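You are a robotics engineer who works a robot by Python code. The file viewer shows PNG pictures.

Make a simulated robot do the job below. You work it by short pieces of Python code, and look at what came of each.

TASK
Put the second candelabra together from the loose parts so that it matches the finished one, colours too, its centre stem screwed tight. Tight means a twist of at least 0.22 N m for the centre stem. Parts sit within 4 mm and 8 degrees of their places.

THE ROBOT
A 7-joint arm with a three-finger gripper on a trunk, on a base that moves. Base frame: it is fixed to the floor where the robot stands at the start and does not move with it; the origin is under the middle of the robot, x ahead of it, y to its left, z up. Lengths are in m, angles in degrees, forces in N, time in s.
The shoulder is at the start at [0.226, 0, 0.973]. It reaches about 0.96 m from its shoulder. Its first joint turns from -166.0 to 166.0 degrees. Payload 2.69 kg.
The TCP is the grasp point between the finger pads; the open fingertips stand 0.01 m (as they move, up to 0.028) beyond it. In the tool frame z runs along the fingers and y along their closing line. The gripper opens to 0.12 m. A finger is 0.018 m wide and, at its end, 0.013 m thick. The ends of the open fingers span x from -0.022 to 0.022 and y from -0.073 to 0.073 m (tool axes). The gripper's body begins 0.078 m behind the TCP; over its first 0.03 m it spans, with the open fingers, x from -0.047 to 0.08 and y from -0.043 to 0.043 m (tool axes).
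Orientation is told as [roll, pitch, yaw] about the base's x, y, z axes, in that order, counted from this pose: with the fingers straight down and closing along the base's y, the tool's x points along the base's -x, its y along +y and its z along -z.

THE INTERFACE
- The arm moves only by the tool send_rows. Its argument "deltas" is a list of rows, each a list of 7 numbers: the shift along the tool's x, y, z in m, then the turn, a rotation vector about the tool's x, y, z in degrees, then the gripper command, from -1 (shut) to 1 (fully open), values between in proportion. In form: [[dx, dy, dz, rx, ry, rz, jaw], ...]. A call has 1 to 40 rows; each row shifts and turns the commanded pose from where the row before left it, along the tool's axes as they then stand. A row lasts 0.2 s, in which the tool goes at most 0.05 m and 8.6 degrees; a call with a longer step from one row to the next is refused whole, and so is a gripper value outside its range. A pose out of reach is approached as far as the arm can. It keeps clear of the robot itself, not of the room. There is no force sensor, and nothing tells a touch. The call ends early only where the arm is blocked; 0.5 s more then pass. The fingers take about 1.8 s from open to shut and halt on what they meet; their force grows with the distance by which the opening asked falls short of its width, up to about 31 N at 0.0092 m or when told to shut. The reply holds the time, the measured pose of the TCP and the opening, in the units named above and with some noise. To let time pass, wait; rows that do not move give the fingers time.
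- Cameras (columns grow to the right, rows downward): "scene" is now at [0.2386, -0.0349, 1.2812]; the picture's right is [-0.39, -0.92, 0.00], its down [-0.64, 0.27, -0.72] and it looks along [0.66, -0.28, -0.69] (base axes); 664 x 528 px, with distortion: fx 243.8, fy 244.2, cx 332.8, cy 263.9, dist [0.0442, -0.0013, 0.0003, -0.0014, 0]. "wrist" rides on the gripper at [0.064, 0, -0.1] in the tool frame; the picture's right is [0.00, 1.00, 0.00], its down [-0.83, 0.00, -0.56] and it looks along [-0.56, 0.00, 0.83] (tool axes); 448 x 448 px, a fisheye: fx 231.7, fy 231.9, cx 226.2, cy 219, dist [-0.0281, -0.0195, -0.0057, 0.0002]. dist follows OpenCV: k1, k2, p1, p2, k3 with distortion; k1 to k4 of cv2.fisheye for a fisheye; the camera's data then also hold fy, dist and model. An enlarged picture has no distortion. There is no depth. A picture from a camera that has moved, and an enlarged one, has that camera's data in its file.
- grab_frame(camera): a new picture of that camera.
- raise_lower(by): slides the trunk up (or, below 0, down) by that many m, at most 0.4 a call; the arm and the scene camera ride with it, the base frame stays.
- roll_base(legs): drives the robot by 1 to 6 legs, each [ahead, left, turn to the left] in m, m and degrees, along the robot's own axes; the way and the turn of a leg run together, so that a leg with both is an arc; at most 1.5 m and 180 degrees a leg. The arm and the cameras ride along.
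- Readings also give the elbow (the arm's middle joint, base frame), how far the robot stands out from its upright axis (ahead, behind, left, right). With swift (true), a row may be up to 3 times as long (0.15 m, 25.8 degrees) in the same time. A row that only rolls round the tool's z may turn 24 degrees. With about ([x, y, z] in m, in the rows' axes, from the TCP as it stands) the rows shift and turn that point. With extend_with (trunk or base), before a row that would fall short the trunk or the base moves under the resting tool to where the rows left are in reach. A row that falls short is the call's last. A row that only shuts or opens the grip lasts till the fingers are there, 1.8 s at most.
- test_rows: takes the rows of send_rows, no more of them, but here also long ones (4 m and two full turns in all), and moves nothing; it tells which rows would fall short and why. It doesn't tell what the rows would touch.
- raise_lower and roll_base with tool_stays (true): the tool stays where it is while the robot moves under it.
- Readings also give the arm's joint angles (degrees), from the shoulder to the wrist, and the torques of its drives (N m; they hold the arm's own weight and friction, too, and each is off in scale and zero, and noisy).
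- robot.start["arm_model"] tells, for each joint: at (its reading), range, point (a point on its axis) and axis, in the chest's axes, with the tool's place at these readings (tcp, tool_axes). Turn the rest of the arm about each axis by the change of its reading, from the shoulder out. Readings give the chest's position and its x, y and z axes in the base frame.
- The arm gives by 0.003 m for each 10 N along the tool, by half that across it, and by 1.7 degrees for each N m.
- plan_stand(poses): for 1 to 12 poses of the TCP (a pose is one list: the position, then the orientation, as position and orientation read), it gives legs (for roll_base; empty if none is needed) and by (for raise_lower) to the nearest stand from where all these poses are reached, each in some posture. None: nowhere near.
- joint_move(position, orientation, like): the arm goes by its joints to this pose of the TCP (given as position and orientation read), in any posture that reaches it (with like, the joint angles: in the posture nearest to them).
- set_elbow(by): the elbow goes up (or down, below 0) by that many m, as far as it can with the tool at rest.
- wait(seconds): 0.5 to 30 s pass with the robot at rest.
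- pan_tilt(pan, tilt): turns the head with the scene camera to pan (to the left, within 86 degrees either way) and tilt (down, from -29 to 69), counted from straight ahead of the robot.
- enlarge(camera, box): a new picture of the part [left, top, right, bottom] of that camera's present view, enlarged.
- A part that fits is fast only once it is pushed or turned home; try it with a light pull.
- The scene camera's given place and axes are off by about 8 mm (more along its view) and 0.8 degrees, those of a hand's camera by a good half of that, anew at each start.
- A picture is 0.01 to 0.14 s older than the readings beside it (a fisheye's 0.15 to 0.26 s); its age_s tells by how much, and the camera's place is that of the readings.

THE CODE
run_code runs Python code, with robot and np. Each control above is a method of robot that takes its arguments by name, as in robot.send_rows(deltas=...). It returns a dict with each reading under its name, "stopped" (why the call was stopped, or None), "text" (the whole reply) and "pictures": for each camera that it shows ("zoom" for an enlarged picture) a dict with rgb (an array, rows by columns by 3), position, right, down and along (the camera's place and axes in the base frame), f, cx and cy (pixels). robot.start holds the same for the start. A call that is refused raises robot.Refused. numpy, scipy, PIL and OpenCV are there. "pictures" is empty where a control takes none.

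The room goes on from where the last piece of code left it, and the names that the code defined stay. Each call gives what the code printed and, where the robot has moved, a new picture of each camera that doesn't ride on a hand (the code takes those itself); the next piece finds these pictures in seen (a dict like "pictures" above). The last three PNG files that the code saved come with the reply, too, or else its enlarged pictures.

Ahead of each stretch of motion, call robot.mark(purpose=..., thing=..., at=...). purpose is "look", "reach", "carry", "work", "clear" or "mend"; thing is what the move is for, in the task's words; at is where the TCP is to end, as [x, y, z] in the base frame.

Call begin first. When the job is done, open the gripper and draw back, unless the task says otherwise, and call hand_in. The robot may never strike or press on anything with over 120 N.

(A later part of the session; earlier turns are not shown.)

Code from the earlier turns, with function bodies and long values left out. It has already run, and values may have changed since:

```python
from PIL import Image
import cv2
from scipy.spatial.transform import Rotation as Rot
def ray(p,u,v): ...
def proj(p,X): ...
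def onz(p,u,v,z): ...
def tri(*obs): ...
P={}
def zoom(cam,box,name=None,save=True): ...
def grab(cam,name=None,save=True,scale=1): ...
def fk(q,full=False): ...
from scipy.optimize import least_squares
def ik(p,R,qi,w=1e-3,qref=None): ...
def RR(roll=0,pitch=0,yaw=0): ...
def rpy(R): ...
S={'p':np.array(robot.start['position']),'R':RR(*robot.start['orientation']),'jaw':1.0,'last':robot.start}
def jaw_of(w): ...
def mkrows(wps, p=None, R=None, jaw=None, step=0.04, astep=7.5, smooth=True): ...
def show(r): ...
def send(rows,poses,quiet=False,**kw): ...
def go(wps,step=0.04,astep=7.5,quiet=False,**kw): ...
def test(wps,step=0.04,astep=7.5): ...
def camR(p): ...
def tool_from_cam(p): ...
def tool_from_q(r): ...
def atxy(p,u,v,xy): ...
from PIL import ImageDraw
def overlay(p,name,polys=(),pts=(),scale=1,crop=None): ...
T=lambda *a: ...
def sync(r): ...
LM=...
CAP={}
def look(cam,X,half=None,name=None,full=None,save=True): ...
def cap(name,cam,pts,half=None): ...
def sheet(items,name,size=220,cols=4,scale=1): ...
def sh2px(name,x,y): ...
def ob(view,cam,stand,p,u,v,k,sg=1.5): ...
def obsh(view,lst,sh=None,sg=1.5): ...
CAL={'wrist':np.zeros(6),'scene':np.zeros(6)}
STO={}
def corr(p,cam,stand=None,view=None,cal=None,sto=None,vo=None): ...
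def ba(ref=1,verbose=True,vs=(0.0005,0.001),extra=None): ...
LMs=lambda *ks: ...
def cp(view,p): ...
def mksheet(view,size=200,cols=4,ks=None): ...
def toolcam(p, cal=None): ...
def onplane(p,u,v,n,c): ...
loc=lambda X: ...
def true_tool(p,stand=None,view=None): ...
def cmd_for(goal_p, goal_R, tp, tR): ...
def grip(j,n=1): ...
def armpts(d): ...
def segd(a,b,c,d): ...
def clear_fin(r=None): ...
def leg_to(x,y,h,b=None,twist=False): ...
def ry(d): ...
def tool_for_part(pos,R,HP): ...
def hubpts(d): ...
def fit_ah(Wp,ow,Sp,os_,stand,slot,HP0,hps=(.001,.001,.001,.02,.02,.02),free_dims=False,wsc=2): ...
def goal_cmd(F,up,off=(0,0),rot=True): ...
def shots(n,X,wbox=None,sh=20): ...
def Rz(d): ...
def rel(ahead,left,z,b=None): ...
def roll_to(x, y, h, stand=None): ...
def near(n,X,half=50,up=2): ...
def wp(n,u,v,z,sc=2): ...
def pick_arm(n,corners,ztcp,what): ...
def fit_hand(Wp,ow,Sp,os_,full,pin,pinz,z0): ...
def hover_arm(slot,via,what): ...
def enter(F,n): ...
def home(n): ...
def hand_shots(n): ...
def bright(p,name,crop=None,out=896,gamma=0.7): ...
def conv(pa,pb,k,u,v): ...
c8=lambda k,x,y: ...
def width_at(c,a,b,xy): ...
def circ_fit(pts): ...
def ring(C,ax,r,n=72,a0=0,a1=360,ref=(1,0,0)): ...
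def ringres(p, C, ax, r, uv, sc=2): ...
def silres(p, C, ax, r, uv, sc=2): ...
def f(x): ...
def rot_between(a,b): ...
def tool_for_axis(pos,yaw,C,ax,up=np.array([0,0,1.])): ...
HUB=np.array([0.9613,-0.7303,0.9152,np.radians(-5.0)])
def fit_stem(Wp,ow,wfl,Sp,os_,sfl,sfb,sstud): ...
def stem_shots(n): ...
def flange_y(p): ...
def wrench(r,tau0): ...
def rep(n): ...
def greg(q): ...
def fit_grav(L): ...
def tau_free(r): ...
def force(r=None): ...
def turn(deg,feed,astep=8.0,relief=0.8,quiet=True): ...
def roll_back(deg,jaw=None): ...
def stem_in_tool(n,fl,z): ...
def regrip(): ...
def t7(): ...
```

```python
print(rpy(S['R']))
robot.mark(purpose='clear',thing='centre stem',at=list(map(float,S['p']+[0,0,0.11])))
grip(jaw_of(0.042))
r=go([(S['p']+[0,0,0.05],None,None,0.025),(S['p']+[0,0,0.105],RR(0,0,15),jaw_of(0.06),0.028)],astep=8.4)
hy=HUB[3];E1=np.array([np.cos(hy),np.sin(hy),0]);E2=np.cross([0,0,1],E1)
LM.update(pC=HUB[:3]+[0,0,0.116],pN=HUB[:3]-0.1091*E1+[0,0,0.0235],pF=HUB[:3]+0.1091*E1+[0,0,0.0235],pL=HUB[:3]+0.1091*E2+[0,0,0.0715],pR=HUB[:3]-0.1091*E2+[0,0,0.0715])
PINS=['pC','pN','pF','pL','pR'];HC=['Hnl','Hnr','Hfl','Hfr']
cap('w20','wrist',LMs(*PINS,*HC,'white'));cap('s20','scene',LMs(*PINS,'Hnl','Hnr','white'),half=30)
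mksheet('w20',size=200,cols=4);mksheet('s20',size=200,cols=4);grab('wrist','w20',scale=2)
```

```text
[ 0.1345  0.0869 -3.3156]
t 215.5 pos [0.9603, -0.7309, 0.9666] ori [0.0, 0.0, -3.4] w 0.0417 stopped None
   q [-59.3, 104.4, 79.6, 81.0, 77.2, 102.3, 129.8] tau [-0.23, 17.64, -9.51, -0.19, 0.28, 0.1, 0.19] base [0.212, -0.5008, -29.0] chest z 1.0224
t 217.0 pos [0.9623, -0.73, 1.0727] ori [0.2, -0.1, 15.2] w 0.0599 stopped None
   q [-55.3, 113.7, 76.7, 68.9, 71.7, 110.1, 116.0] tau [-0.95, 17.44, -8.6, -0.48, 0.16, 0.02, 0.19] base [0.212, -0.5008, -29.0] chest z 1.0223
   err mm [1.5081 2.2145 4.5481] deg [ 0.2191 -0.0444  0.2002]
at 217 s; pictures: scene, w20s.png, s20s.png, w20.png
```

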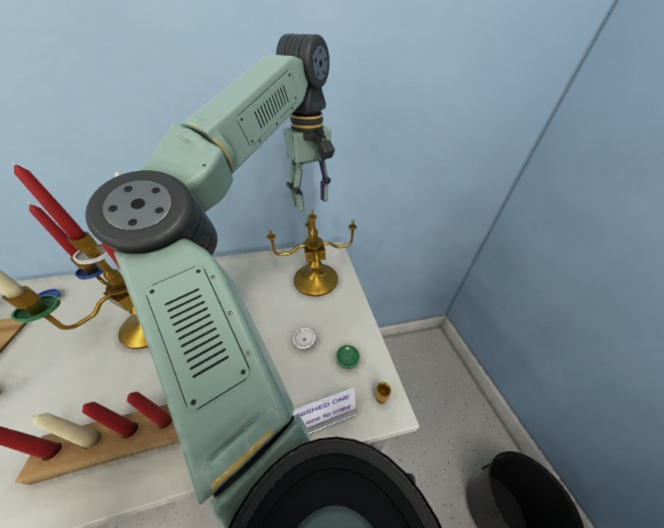

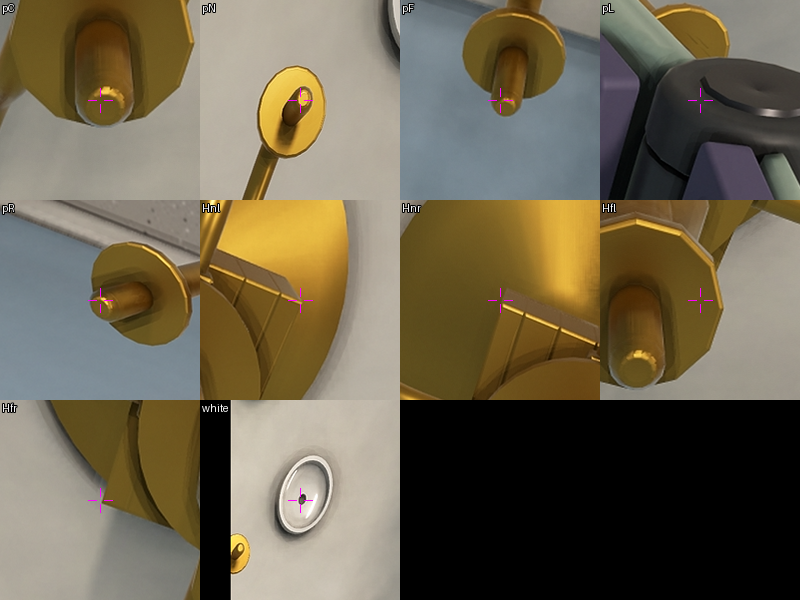

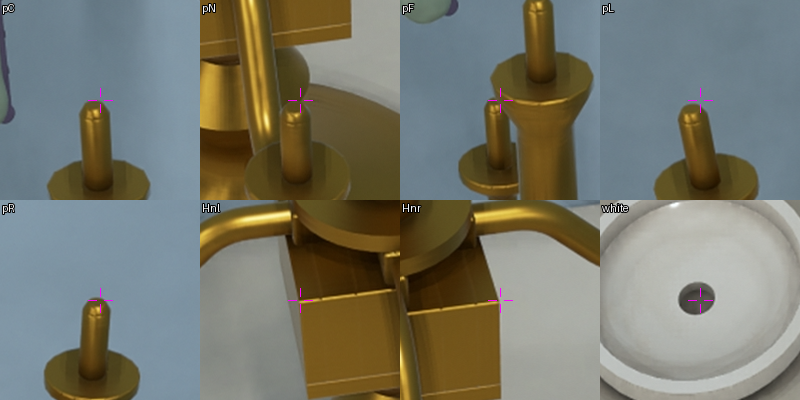

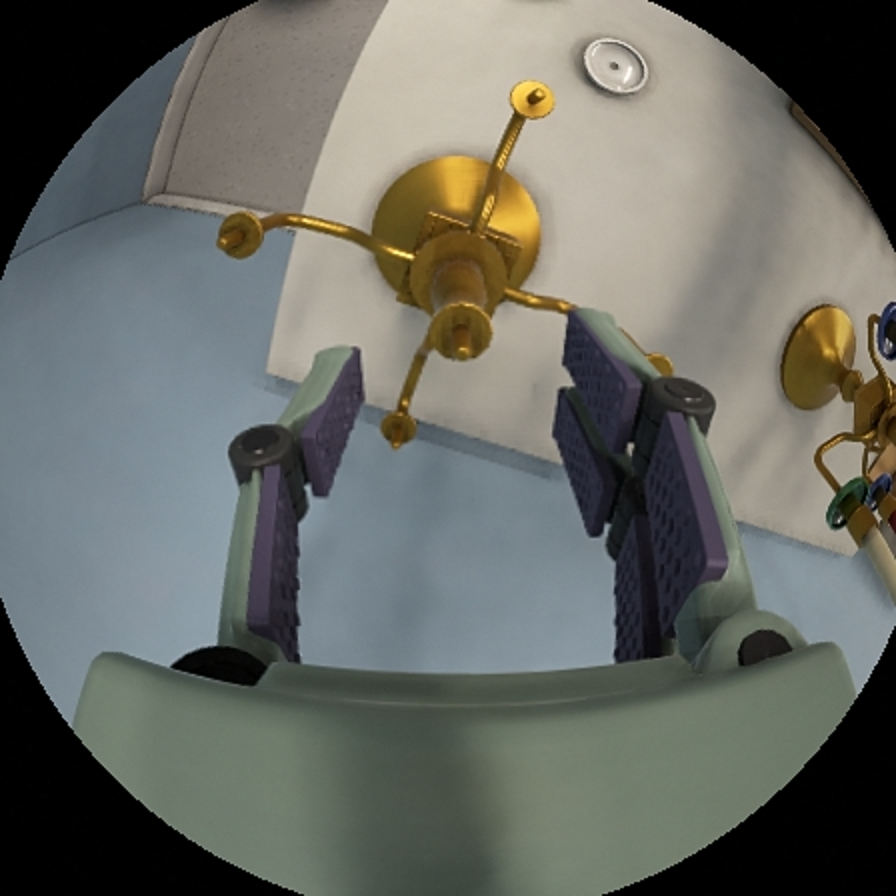

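```python
obsh('w20',[('pC',104,108),('pN',305,97),('pF',508,106),('pR',99,305),('Hnl',301,303),('Hnr',501,303),('Hfr',102,503),('white',302,499)])
obsh('s20',[('pC',95,106),('pN',295,110),('pF',495,104),('pL',692,108),('pR',96,302),('Hnl',299,302),('Hnr',501,302),('white',696,298)],sg=2)
def extra(L):
    c=(L['Hnl']+L['Hnr']+L['Hfl']+L['Hfr'])/4;res=[]
    res+=list((L['pC']-c)[:2]/3e-4)
    for k in('pN','pF','pL','pR'): res.append((np.linalg.norm((L[k]-c)[:2])-np.mean([np.linalg.norm((L[j]-c)[:2]) for j in('pN','pF','pL','pR')]))/5e-4)
    res+=[(L['pL'][2]-L['pR'][2])/7e-4,(L['pN'][2]-L['pF'][2])/7e-4]
    return res
ba(vs=(0.001,0.002),extra=extra,verbose=False)
print(CAL['wrist']*1e3,CAL['scene']*1e3,STO)
hc=np.mean([LM[k] for k in HC],0);print(hc)
for k in PINS: d=LM[k]-hc;print(k,LM[k],(np.array([d@E1,d@E2,d[2]])*1e3).round(1))
for k in('white','green2','cupD','cupE','green1','blue1','blue2','cupA','cupB','cupC'): print(k,LM[k])
tb=toolcam(P['st2']);print('w=50',onplane(tb,203/2,620/2,[1,0,0],.009)*1e3,onplane(tb,235/2,782/2,[1,0,0],-.009)*1e3,onplane(tb,757/2,495/2,[1,0,0],.022)*1e3)
tb=toolcam(P['w20']);print('w=60',onplane(tb,359/2,348/2,[1,0,0],.009)*1e3,onplane(tb,569/2,310/2,[1,0,0],.022)*1e3)
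tb=toolcam(P['w1']);print('w=120',onplane(tb,247/2,376/2,[1,0,0],.009)*1e3,onplane(tb,686/2,339/2,[1,0,0],.022)*1e3)
tb=toolcam(P['w5b']);print('w=34',onplane(tb,113,124,[1,0,0],.009)*1e3)
look('scene',LM['white'],20,'a');look('scene',LM['cupD']-[0,0,.02],20,'b')
```

```text
[-2.3564  1.7303  1.5278 -6.809   0.5882 -2.4053] [10.4609  3.7275 -5.5938  6.5259  6.1226 -3.6167] {0: array([-0.0004, -0.0006, -0.0005]), 2: array([-0.0031, -0.0003,  0.0036]), 8: array([-0.0025, -0.0008,  0.0025]), 1: array([0., 0., 0.])}
[ 0.9611 -0.7299  0.9152]
pC [ 0.9612 -0.73    1.0299] [  0.1  -0.2 114.7]
pN [ 0.8509 -0.7203  0.9371] [-110.6   -0.1   21.9]
pF [ 1.0708 -0.7385  0.9371] [110.1   0.9  21.8]
pL [ 0.9683 -0.6199  0.9863] [ -2.3 110.2  71. ]
pR [ 0.9519 -0.8396  0.9863] [   0.5 -110.1   71.1]
white [ 0.7629 -0.6506  0.7832]
green2 [ 0.6868 -0.739   0.7831]
cupD [ 0.6331 -0.5236  0.8247]
cupE [ 0.5844 -0.7751  0.8246]
green1 [0.7053 0.0316 0.7831]
blue1 [0.7381 0.1668 0.7831]
blue2 [ 1.1088 -0.0012  0.7832]
cupA [ 0.6549 -0.0728  0.8247]
cupB [ 0.8372 -0.0313  0.8246]
cupC [1.1268 0.121  0.8246]
w=50 [  9.     -26.7555  26.8925] [ -9.     -25.053   26.2693] [22.     26.2717 25.6598]
w=60 [  9.     -30.0045  25.6375] [22.     30.6823 23.8471]
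w=120 [  9.     -59.9074   8.9699] [22.     60.4632  6.7491]
w=34 [  9.     -16.6833  27.2047]
at 217 s; pictures: a.png, b.png
```

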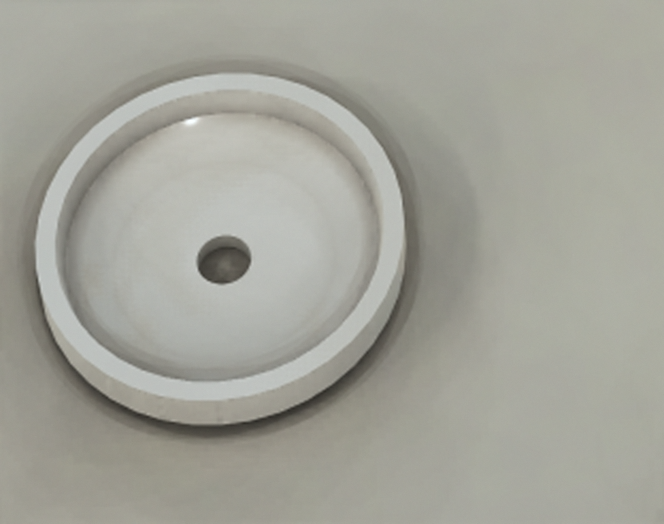

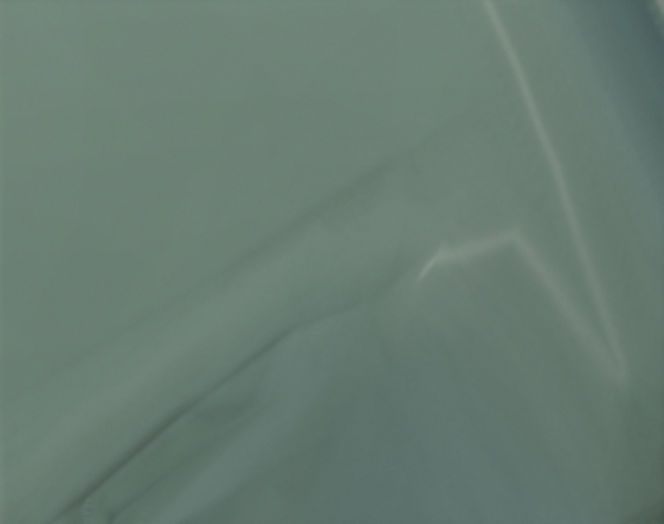

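```python
c=corr(P['a'],'scene',8,'s20');up=np.array([0,0,1.])
top=[(36,255),(42,205),(90,128),(160,86),(235,73),(310,92),(370,140),(403,215),(385,305),(320,372),(210,400),(110,375),(55,320)]
inn=[(56,250),(235,89),(385,220),(212,382),(110,135),(340,335)]
bot=[(215,425),(150,415),(290,411),(350,374),(90,382)]
hol=[(196,260),(251,258),(224,235),(223,284)]
def f(x):
    C=np.r_[x[:2],0.7832-0.0015]
    return np.array(ringres(c,C+up*x[2],up,x[3],top,1)+ringres(c,C+up*x[2],up,x[4],inn,1)+ringres(c,C,up,x[3]-x[7],bot,1)+ringres(c,C+up*x[5],up,x[6],hol,1)+ringres(c,C,up,x[6],[(224,247)],1)+[x[7]/2e-4])
s=least_squares(f,[*LM['white'][:2],.008,.028,.025,.003,.004,0],x_scale=1e-3);print(s.x*1e3,s.fun.round(1))
print('table from stem grasp:',0.8215-0.0413,' from fit of the rack board:',LM['k1'][2])
```

```text
[ 762.7593 -650.7002    9.4859   27.9267   25.1738    1.981     4.0607    1.0162] [ 0.   1.4  3.3  2.6  1.9 -2.3 -4.8 -1.1  3.2  4.  -1.  -1.1 -1.  -1.7  0.9 -1.2 -1.9  0.4  3.8 -2.9 -2.9 -0.4  1.8  0.4  1.7  0.2  0.8  1.1 -4.1
  5.1]
table from stem grasp: 0.7802  from fit of the rack board: 0.7852706536529422
at 217 s; pictures: none, as the robot has not moved
```

```python
from scipy import ndimage,optimize
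def prep(p,sig=0.8):
    k='lab%.1f'%sig
    if k not in p:
        a=cv2.cvtColor(p['rgb'],cv2.COLOR_RGB2LAB).astype(np.float32);p[k]=cv2.GaussianBlur(a,(0,0),sig)
    return p[k]
def curves(p,C,ax,model,n=90):
    # visible edge curves of a solid of revolution: ('ring',h,r,kind) or ('sil',h0,h1,r0,r1)
    ax=np.array(ax,float)/np.linalg.norm(ax);o=np.array(p['position']);out=[]
    for m in model:
        if m[0]=='ring':
            c=C+ax*m[1];e=o-c;e=e-ax*(e@ax);dist=np.linalg.norm(e);e/=dist
            lim=np.degrees(np.arccos(min(0.999,m[2]/dist)))
            a0,a1={'full':(0,360),'front':(-lim,lim),'back':(lim,360-lim),'farin':(110,250)}[m[3]] if isinstance(m[3],str) else m[3]
            out.append(ring(c,ax,m[2],max(8,int(n*(a1-a0)/360)),a0,a1,ref=e))
        else:
            for sg in(1,-1):
                L=[]
                for s_ in np.linspace(0,1,12):
                    c=C+ax*(m[1]+(m[2]-m[1])*s_);r_=m[3]+(m[4]-m[3])*s_;e=o-c;e=e-ax*(e@ax);dist=np.linalg.norm(e);e/=dist
                    a=np.arccos(min(0.999,r_/dist));L.append(c+r_*(np.cos(a)*e+sg*np.sin(a)*np.cross(ax,e)))
                out.append(np.array(L))
    return out
def escore(p,cv_,sig=0.8,sat=12.,mask=None):
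    L=prep(p,sig);H,W=L.shape[:2];uv=[];nn=[]
    for c in cv_:
        a=proj(p,c);t=np.gradient(a,axis=0);t/=np.linalg.norm(t,axis=1)[:,None]+1e-9;uv.append(a);nn.append(np.c_[-t[:,1],t[:,0]])
    uv=np.vstack(uv);nn=np.vstack(nn)*max(1,sig);ok=(uv[:,0]>2)&(uv[:,0]<W-3)&(uv[:,1]>2)&(uv[:,1]<H-3)
    if mask is not None: ok&=mask[np.clip(uv[:,1].astype(int),0,H-1),np.clip(uv[:,0].astype(int),0,W-1)]
    if not ok.any(): return 0.
    A=uv[ok]+nn[ok];B=uv[ok]-nn[ok]
    g=np.sqrt(sum((ndimage.map_coordinates(L[...,k],[A[:,1],A[:,0]],order=1,mode='nearest')-ndimage.map_coordinates(L[...,k],[B[:,1],B[:,0]],order=1,mode='nearest'))**2 for k in range(3)))
    return float((g/(g+sat)).sum()/len(uv))
def refine(fun,x0,scale,sigs=(2.0,0.8)):
    x=np.array(x0,float);scale=np.array(scale,float)
    for sg in sigs:
        k=sg/2
        s=optimize.minimize(lambda y:-fun(x+y*scale,sg),np.zeros(len(x)),method='Nelder-Mead',options=dict(initial_simplex=np.vstack([np.zeros(len(x)),np.eye(len(x))*k]),xatol=.01,fatol=1e-5,maxfev=250*len(x)));x=x+s.x*scale
    return x,-s.fun
def find_xy(p,C,ax,model,rng=0.005,st=0.0007,mask=None,axes=None):
    C=np.array(C,float);ex,ey=axes if axes is not None else (np.array([1.,0,0]),np.array([0,1.,0]))
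    g=np.arange(-rng,rng+1e-9,st);c0=curves(p,C,ax,model,60)
    best=max((escore(p,[c+ex*a+ey*b for c in c0],2.0,mask=mask),a,b) for a in g for b in g)
    x,s=refine(lambda x,sg:escore(p,curves(p,C+ex*x[0]+ey*x[1],ax,model),sg,mask=mask),best[1:],[5e-4]*2)
    return C+ex*x[0]+ey*x[1],s
ZT=0.781
panm=lambda d:[('ring',d[0],d[1],'full'),('ring',d[0],d[2],'full'),('ring',0,d[5],'front'),('ring',d[3],d[4],'full'),('ring',d[3],d[2],'farin')]
PD=[.0085,.028,.025,.003,.004,.028]
C,s=find_xy(c,[*LM['white'][:2],ZT],up,panm(PD));print(C,s)
x,s=refine(lambda x,sg:escore(c,curves(c,np.r_[x[:2],ZT],up,panm(x[2:])),sg),np.r_[C[:2],PD],[4e-4]*8,sigs=(3,1.5,1.5));print(x*1e3,s)
overlay(c,'a',curves(c,np.r_[x[:2],ZT],up,panm(x[2:])),scale=2,crop=(0,40,440,460))
cc=cp('s2',CAP['s2']['z']['cupB'])
cupm=lambda d:[('ring',d[0],d[1],'full'),('ring',d[0],d[2],'full'),('ring',d[3],d[1],'front'),('ring',0,d[4],'front'),('sil',d[3],d[0],d[1],d[1]),('sil',0,d[3]*.6,d[4],d[4])]
CD=[.0435,.0148,.0115,.019,.0102]
C,s=find_xy(cc,[*LM['cupB'][:2],ZT],up,cupm(CD));print(C,s)
cw=cp('w5',CAP['w5']['z']['cupB']);cw2=cp('w3',CAP['w3']['z']['cupB'])
x2,s=refine(lambda x,sg:escore(cc,curves(cc,np.r_[x[:2],ZT],up,cupm(x[2:])),sg),np.r_[C[:2],CD],[4e-4]*7,sigs=(2,1,.8));print(x2*1e3,s)
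u,v=proj(cc,C+[0,0,.02])[0]
overlay(cc,'b',curves(cc,np.r_[x2[:2],ZT],up,cupm(x2[2:])),scale=5,crop=(int(u-80),int(v-80),int(u+80),int(v+80)))
```

```text
[ 0.7641 -0.6507  0.781 ] 0.47736573219299316
[ 763.7103 -650.6502    9.153    28.0523   24.9845    1.1714    4.1541   28.4658] 0.6659665107727051
[ 0.8369 -0.031   0.781 ] 0.5516819357872009
[835.496  -31.3598  45.3383  14.595   11.0111  22.3587  10.2869] 0.6499122977256775
at 217 s; pictures: a.png, b.png
```

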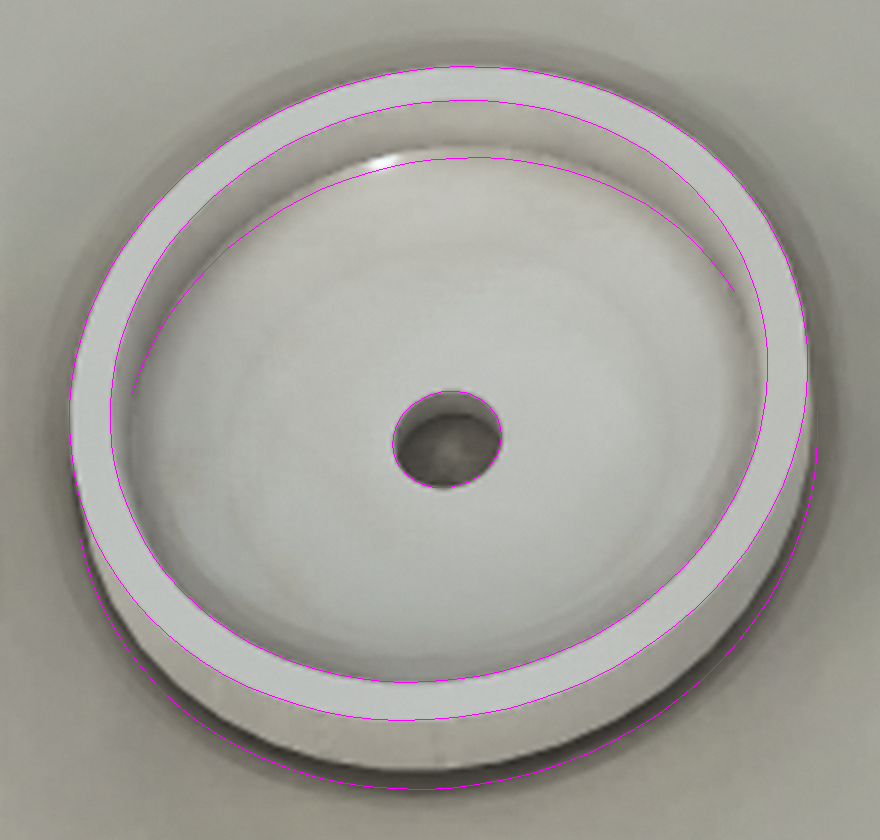

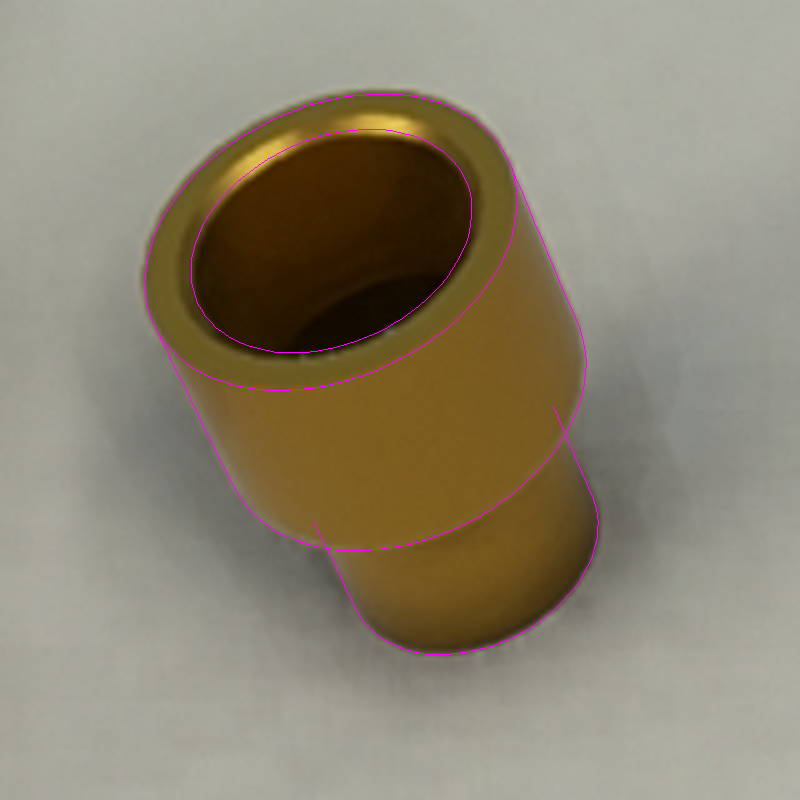

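```python
PD=[.0117,.028,.025,.0037,.0041,.028]
panm=lambda d=PD:[('ring',d[0],d[1],'full'),('ring',d[0],d[2],'full'),('ring',d[3],d[4],'full')]
CD=[.0445,.0147,.0110,.0217,.0103]
def world_cmd(gp,gR):
    tp,tR=true_tool(grab('wrist'),None);return cmd_for(gp,gR,tp,tR)
def over(k,z,yaw): return world_cmd(np.r_[LM[k][:2],z],RR(0,0,yaw))
c,cR=over('white',0.855,85)
robot.mark(purpose='reach',thing='white drip pan',at=[float(LM['white'][0]),float(LM['white'][1]),0.81])
wps=[([0.87,-0.695,1.055],RR(0,0,45),jaw_of(0.074)),([0.78,-0.657,0.99],RR(0,0,75)),(c+[0,0,0.05],cR),(c,cR,None,0.025)]
r=go(wps,astep=8.4);print(clear_fin())
def see_on_table(n,k,model,half=60,h=0.01,rng=0.005):
    z=near(n,np.r_[LM[k][:2],ZT+h],half);W=corr(z,'wrist',None)
    C,s=find_xy(W,np.r_[LM[k][:2],ZT],up,model,rng=rng)
    x,s2=refine(lambda x,sg:escore(W,curves(W,x,up,model),sg),C,[3e-4,3e-4,1e-3],sigs=(1.2,.8))
    tp,tR=true_tool(z,None);print('found',C,round(s,2),'free z',x,round(s2,2),'in tool',(tR.T@(C-tp)*1e3).round(1))
    overlay(W,n,curves(W,x,up,model),scale=2);return C,x,tp,tR
C,X,tp,tR=see_on_table('pw','white',panm())
```

```text
t 220.1 pos [0.7619, -0.6534, 0.8548] ori [-0.3, -0.1, 84.3] w 0.0731 stopped None
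   q [-90.0, 104.6, 84.6, 131.1, 75.8, 84.3, 25.5] tau [-0.69, 11.55, -8.74, -0.62, 0.14, 0.13, 0.15] base [0.212, -0.5009, -29.0] chest z 1.0229
   err mm [-0.1596 -1.5377  3.9543] deg [ 0.3685 -0.0248 -0.2099]
([np.float64(0.256), np.float64(0.212), np.float64(0.304)], array([ 0.608, -0.328,  1.117]))
found [ 0.7621 -0.6523  0.781 ] 0.54 free z [ 0.762  -0.6509  0.7781] 0.75 in tool [-1.8  0.9 73. ]
at 220 s; pictures: scene, pw.png
```

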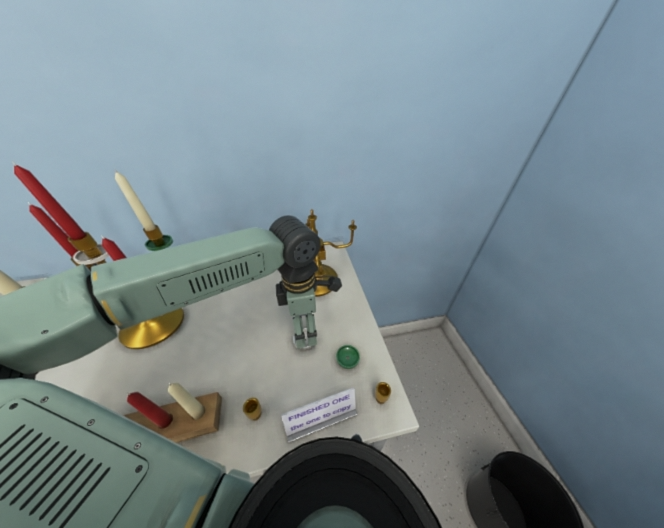

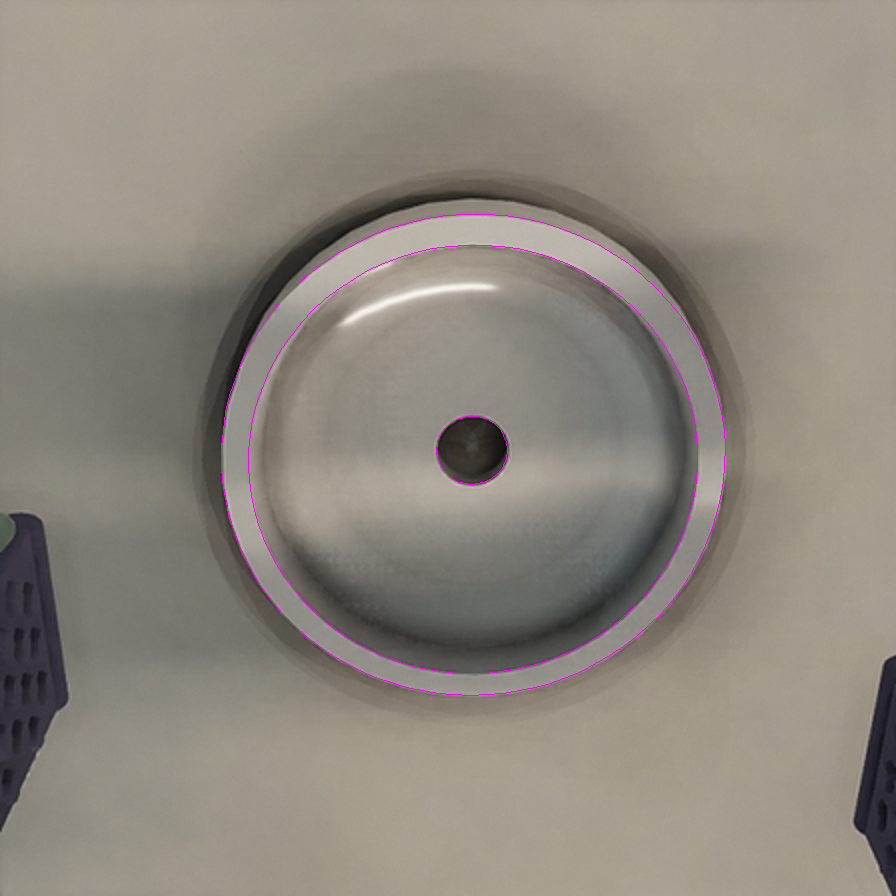

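```python
ZT=0.780
def pick_round(X,tp,tR,yaw,dz,wlo,whi,what,jaw=-1,lift=0.05,pre=None):
    gR=RR(0,0,yaw);gp=X-gR@[0,0.0006,0]+[0,0,dz];cpos,cR=cmd_for(gp,gR,tp,tR)
    robot.mark(purpose='reach',thing=what,at=list(map(float,gp)))
    d=S['p'][2]-cpos[2]
    r=go([(cpos+[0,0,d*0.45],cR,None,0.02),(cpos,cR,pre,0.01)],quiet=True);f0=force()
    r=grip(jaw);print('force before/after closing',f0.round(1),force().round(1))
    return wlo<r['width']<whi
def pan_in_hand(n):
    z=zoom('wrist',[150,115,310,275],n,save=False);t=toolcam(z)
    def fun(x,sg): return escore(t,curves(t,x[:3],[x[3],x[4],-1],panm()),sg)
    C,s=find_xy(t,[0,0.0006,0.0302],-up,panm(),rng=0.004)
    x,s=refine(fun,np.r_[C,0,0],[3e-4,3e-4,6e-4,.01,.01],sigs=(2,1.2,.8));ax=np.array([x[3],x[4],-1]);ax/=np.linalg.norm(ax)
    print('pan in hand',x[:3]*1e3,np.degrees(x[3:]),round(s,2));overlay(t,n,curves(t,x[:3],ax,panm()),scale=2);return x[:3],ax
if pick_round(X,tp,tR,85,0.0302,0.05,0.06,'white drip pan'):
    robot.mark(purpose='carry',thing='white drip pan',at=[0.961,-0.73,1.06])
    r=go([(S['p']+[0,0,0.015],None,None,0.008),(S['p']+[0,0,0.06],None,None,0.025)])
    PC,PA=pan_in_hand('pwh')
```

```text
t 222.8 pos [0.7617, -0.6472, 0.8073] ori [0.1, 0.3, 84.8] w 0.0533 stopped None
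   q [-90.2, 101.5, 91.4, 132.1, 82.0, 81.0, 24.9] tau [-0.13, 11.61, -8.46, 0.3, 0.2, 0.03, 0.14] base [0.212, -0.5008, -29.0] chest z 1.0229
force before/after closing [ 0.1 -0.1 -0.3] [-0.1 -0.2 -0.7]
t 224.1 pos [0.7606, -0.6464, 0.8703] ori [0.2, 0.3, 84.8] w 0.0533 stopped None
   q [-91.8, 105.3, 82.5, 130.7, 73.2, 85.4, 26.8] tau [0.14, 10.69, -8.33, -1.35, 0.23, 0.08, 0.18] base [0.212, -0.5008, -29.0] chest z 1.0229
   err mm [-1.5872  2.1149  5.1457] deg [ 0.0775  0.1976 -0.1698]
pan in hand [ 2.2972  0.4308 28.2748] [ 0.1614 -0.0144] 0.59
at 224 s; pictures: scene, pwh.png
```

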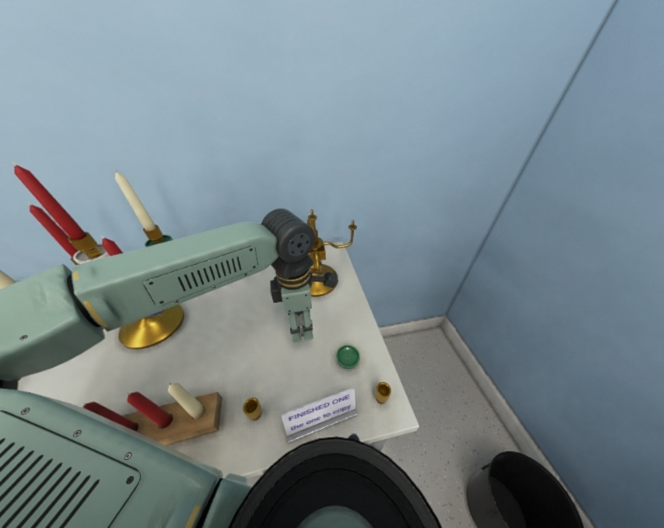

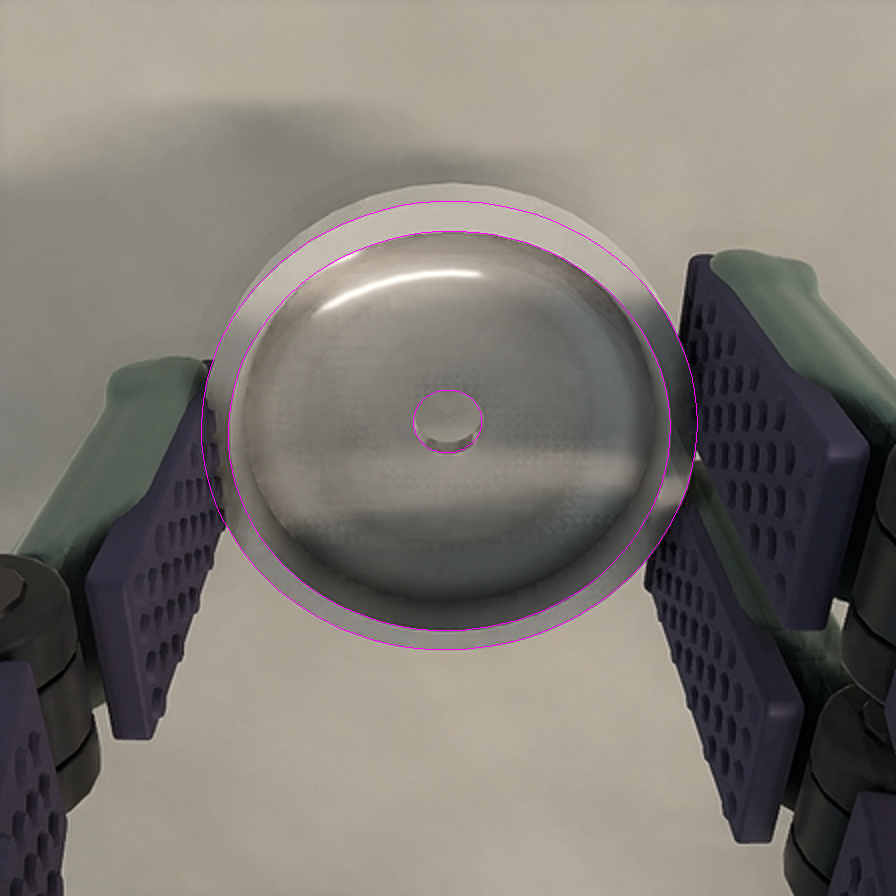

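```python
def hover_round(k,gap,yaw,C,ax,via,what,astep=8.4,hi=0.03):
    gp,gR=tool_for_axis(LM[k]+[0,0,gap],yaw,C,ax);c,cR=world_cmd(gp,gR)
    wps=via+[(c+[0,0,hi],cR),(c,cR,None,0.012)]
    if 'every row' not in test(wps,astep=astep)['text']: return False
    robot.mark(purpose='carry',thing=what,at=list(map(float,gp)))
    go(wps,astep=astep);print(clear_fin());return True
def pan_shots(n,k):
    z=zoom('wrist',[190,150,270,230],n,save=False);bright(z,n,gamma=0.8)
    full=grab('scene');u,v=proj(corr(full,'scene',8),LM[k])[0];zoom('scene',[u-24,v-17,u+24,v+21],n+'s')
if hover_round('pC',0.004,85,PC,PA,[([0.775,-0.655,0.98],None),([0.86,-0.69,1.075],None)],'white drip pan',hi=0.025): pan_shots('p1','pC');grab('wrist','p1f',scale=2)
```

```text
13 every row is in reach
t 227.1 pos [0.9626, -0.7265, 1.0625] ori [-0.1, 0.1, 84.8] w 0.0533 stopped None
   q [-56.6, 114.9, 79.9, 70.1, 69.0, 107.0, 47.1] tau [-0.67, 17.53, -8.57, -1.13, 0.23, -0.04, 0.1] base [0.212, -0.5009, -29.0] chest z 1.0242
   err mm [-0.2223  1.8785  3.2502] deg [ 0.0812  0.0656 -0.1604]
([np.float64(0.217), np.float64(0.217), np.float64(0.361)], array([ 0.712, -0.496,  1.181]))
at 227 s; pictures: scene, p1.png, p1s.png, p1f.png
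```

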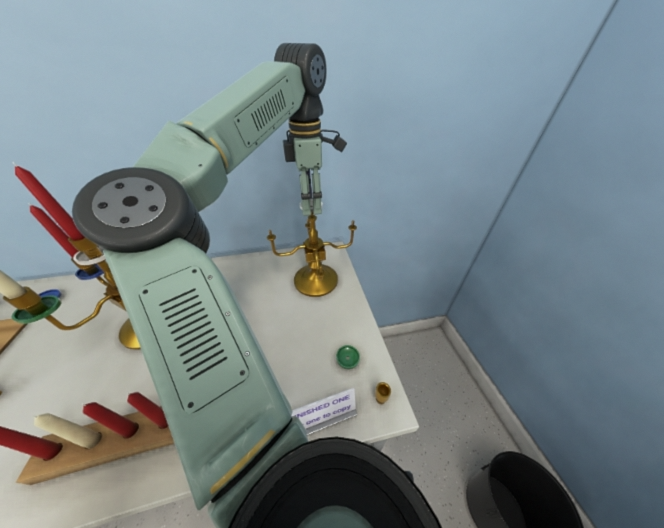

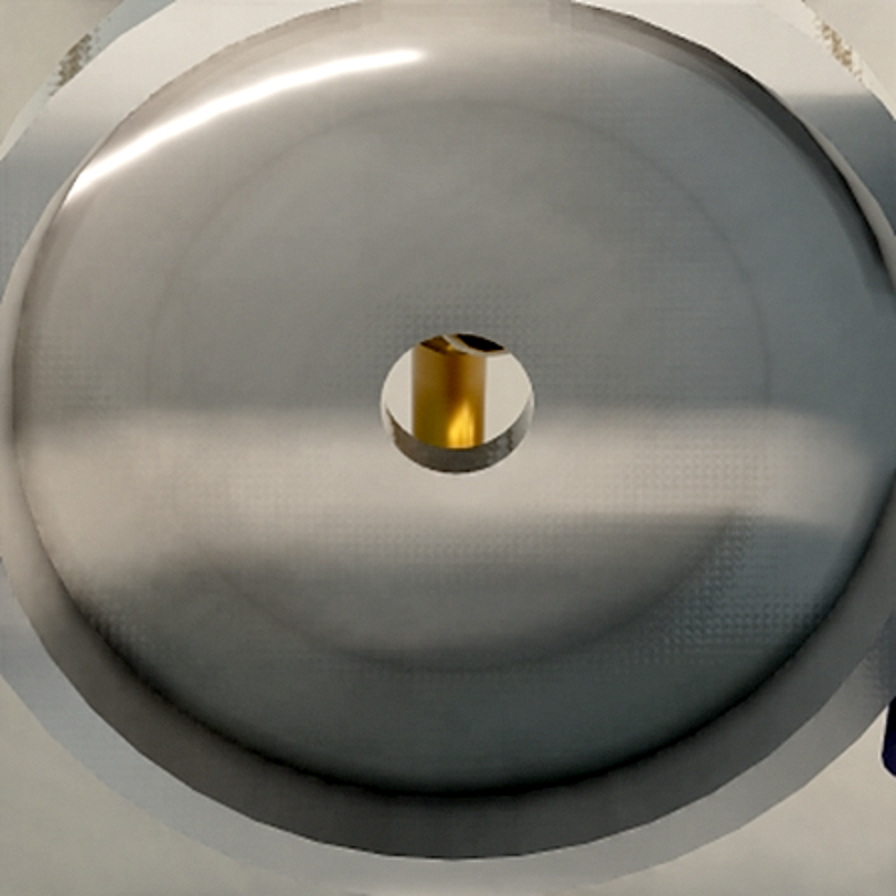

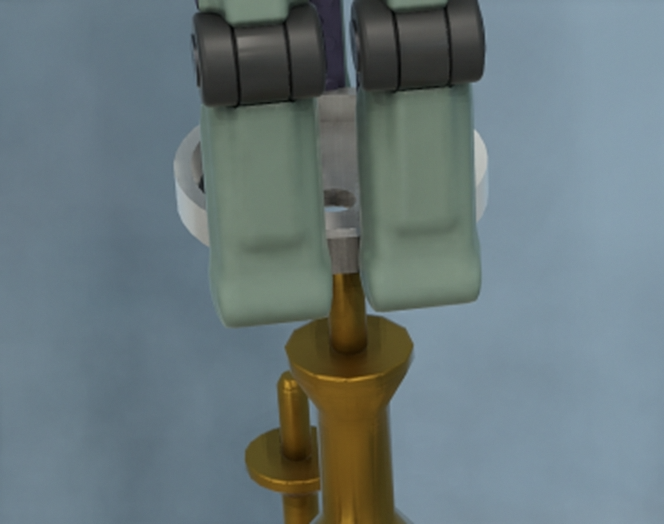

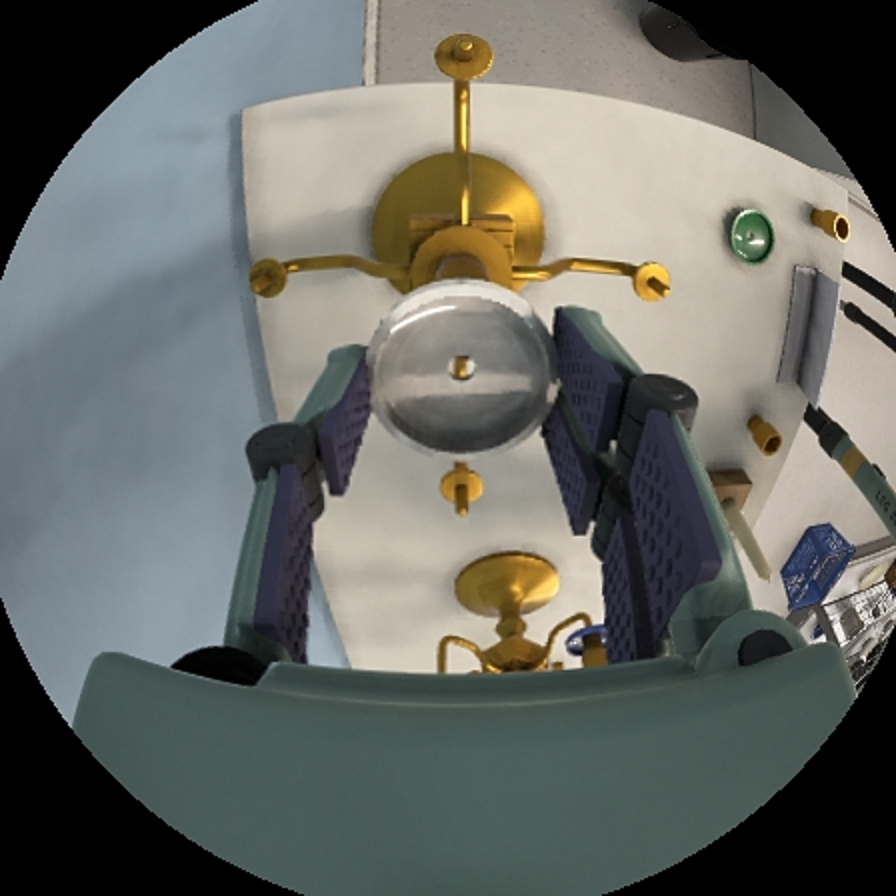

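```python
cap('w21','wrist',LMs('pN','pF','pL','pR'),half=30);CAP['w21']['stand']=None
postm=lambda d:[('ring',-d[0],d[1],'full'),('sil',-d[0]+.002,-.003,d[2],d[2]),('ring',-.0025,d[2],'back')]
PM=[.019,.0113,.0037]
items=[]
for k,z in CAP['w21']['z'].items():
    W=corr(z,'wrist',None);C,s=find_xy(W,LM[k],up,postm(PM),rng=0.004)
    x,s2=refine(lambda x,sg:escore(W,curves(W,np.r_[x[:2],C[2]],up,postm(x[2:])),sg),np.r_[C[:2],PM],[3e-4]*5,sigs=(1.2,.8));print(k,(C-LM[k])*1e3,round(s,2),(x[:2]-LM[k][:2])*1e3,x[2:]*1e3,round(s2,2))
    overlay(W,'t',curves(W,np.r_[x[:2],C[2]],up,postm(x[2:])),pts=[np.r_[x[:2],C[2]]],scale=2);im=np.array(Image.open('t.png'));items.append(({'rgb':im},proj(W,C-[0,0,.01])[0]*2,k))
sheet(items,'m21',size=440,cols=2)
import os;os.remove('t.png')
```

```text
pN [-0.6703 -1.6553  0.    ] 0.72 [-0.9342 -1.4796] [19.2178 11.4331  3.4539] 0.75
pF [-2.1255 -3.1435  0.    ] 0.48 [-1.916  -3.1385] [19.314  11.6481  3.5228] 0.58
pL [-0.177  -3.4186  0.    ] 0.51 [-0.1857 -2.4891] [20.3982 11.5278  3.3663] 0.61
pR [-1.5976 -1.3886  0.    ] 0.55 [-1.657  -1.5414] [19.3525 11.3785  3.4459] 0.61
at 227 s; pictures: m21.png
```

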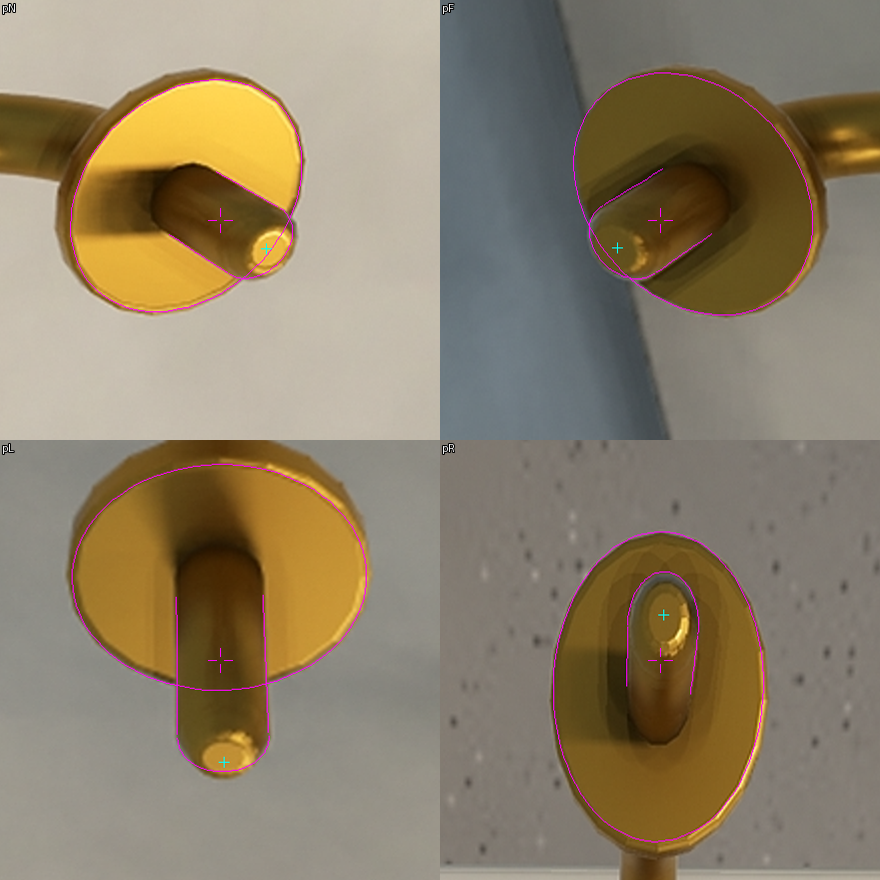

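```python
PM=[.0194,.0114,.00345]
def locate_by_pins(target,ks,models=None,name='lm',offs=None):
    # where the target pin is in the hand camera's present frame, from the other pins
    full=grab('wrist');Wf=corr(full,'wrist',None);tp,tR=true_tool(full,None);obs=[];items=[]
    for k in ks:
        model=(models or {}).get(k,postm(PM));u,v=proj(Wf,LM[k]-[0,0,.01])[0];hf=30 if model is None or len(model)==3 and model[1][0]=='sil' else 42
        if np.hypot(u-226,v-219)>205 or v>320: continue
        u=np.clip(u,hf,448-hf);v=np.clip(v,hf,448-hf);z=zoom('wrist',[u-hf,v-hf,u+hf,v+hf]);W=corr(z,'wrist',None)
        C,s=find_xy(W,LM[k],up,model,rng=0.005,st=0.0008);print('  ',k,((C-LM[k])*1e3).round(1),round(s,2))
        im=Image.fromarray(z['rgb']);d=ImageDraw.Draw(im)
        for c_ in curves(W,C,up,model): d.line([tuple(a) for a in proj(W,c_)],fill=(255,0,255))
        items.append(({'rgb':np.array(im)},proj(W,C-[0,0,.01])[0],k))
        if s>0.4: obs.append((k,C-[0,0,.012]))
    if items: sheet(items,name,size=300,cols=min(len(items),3))
    o=Wf['position']
    def T(x,X): return Rot.from_rotvec(x[3:]).apply(X-tp)+tp+x[:3]
    def f(x):
        res=[]
        for k,C in obs:
            d=(C-o)/np.linalg.norm(C-o);e=T(x,LM[k]-[0,0,.012])-o;res+=list((e-d*(e@d))/3e-4)
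        return np.r_[res,x[:3]/.002,x[3:5]/.0015,x[5]/.004]
    s=least_squares(f,np.zeros(6),x_scale=1e-3);X=T(s.x,LM[target]);print('shift mm',((X-LM[target])*1e3).round(2),'rot',np.degrees(s.x[3:]).round(2),'res',(s.fun[:-6]*.3).round(2))
    return X,tp,tR
X,tp,tR=locate_by_pins('pC',['pN','pF','pL','pR'])
hole=tp+tR@PC;print('pan bottom - pin tip, world mm',(hole-X)*1e3,'tilt',np.degrees((tR@PA)[:2]))
def scene_side(n,a,b,za,c_,d,zc,xy):
    # sideways offset of one round thing over another, from their left and right edges in the head picture
    Sc=corr(P[n],'scene',8);e=np.array([*(np.array(xy)-Sc['position'][:2]),0]);e/=np.linalg.norm(e);lf=np.cross(up,e)
    m=lambda a,b:(onplane(Sc,*a,e,e[:2]@xy)+onplane(Sc,*b,e,e[:2]@xy))/2
    A,B=m(a,b),m(c_,d);print('left by mm',round((A-B)@lf*1e3,2),'above by mm',round((A-B)[2]*1e3,1),'left dir',lf.round(2));return (A-B)@lf,lf
scene_side('p1s',(173,172),(489,160),0,(285,349),(413,344),0,LM['pC'][:2])
```

```text
pN [-1.  -1.4  0. ] 0.75
   pF [-1.9 -3.1  0. ] 0.54
   pL [-0.1 -3.4  0. ] 0.57
   pR [-1.6 -1.6  0. ] 0.6
shift mm [-1.01 -1.99 -1.17] rot [-0.02  0.07 -0.38] res [ 0.32 -0.13 -0.18  0.08  0.06  0.05 -0.26  0.17  0.14 -0.12 -0.06  0.02]
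pan bottom - pin tip, world mm [1.3    1.8344 5.7637] tilt [-0.0165 -0.1724]
left by mm 1.32 above by mm 36.9 left dir [ 0.21  0.98 -0.  ]
at 227 s; pictures: lm.png
```

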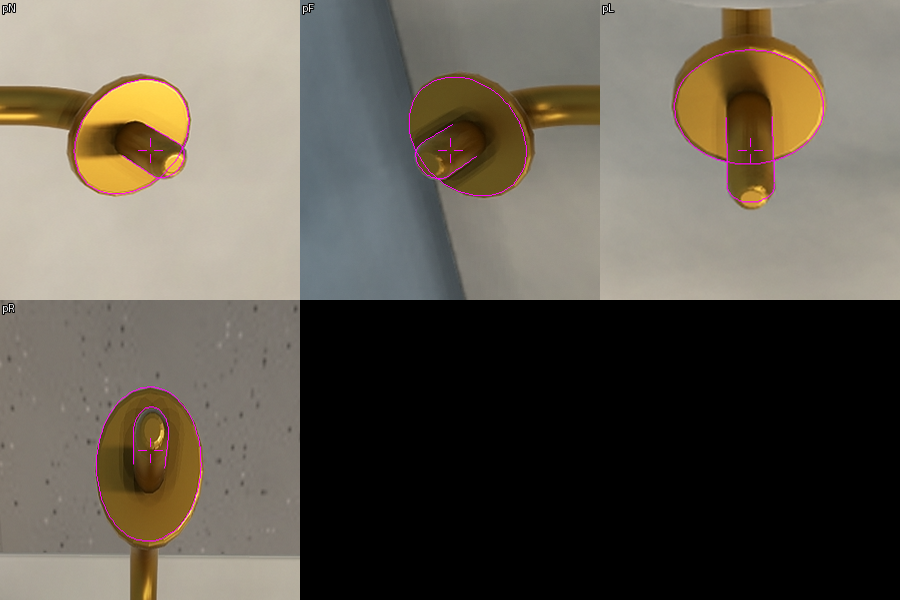

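```python
def thread(off,depth,what):
    p0=S['p'].copy();d=-np.array(off)
    robot.mark(purpose='carry',thing=what,at=list(map(float,p0+d+[0,0,-depth])))
    r=go([(p0+d+[0,0,0.002],None,None,0.003),(p0+d+[0,0,-depth],None,None,0.003)],quiet=True);print('force',force().round(1));return force()
Fh=thread([0.00115,0.0013,0.0058],0.007,'white drip pan');pan_shots('p2','pC')
```

```text
force [-0.  -0.2 -1.1]
at 228 s; pictures: scene, p2.png, p2s.png
```

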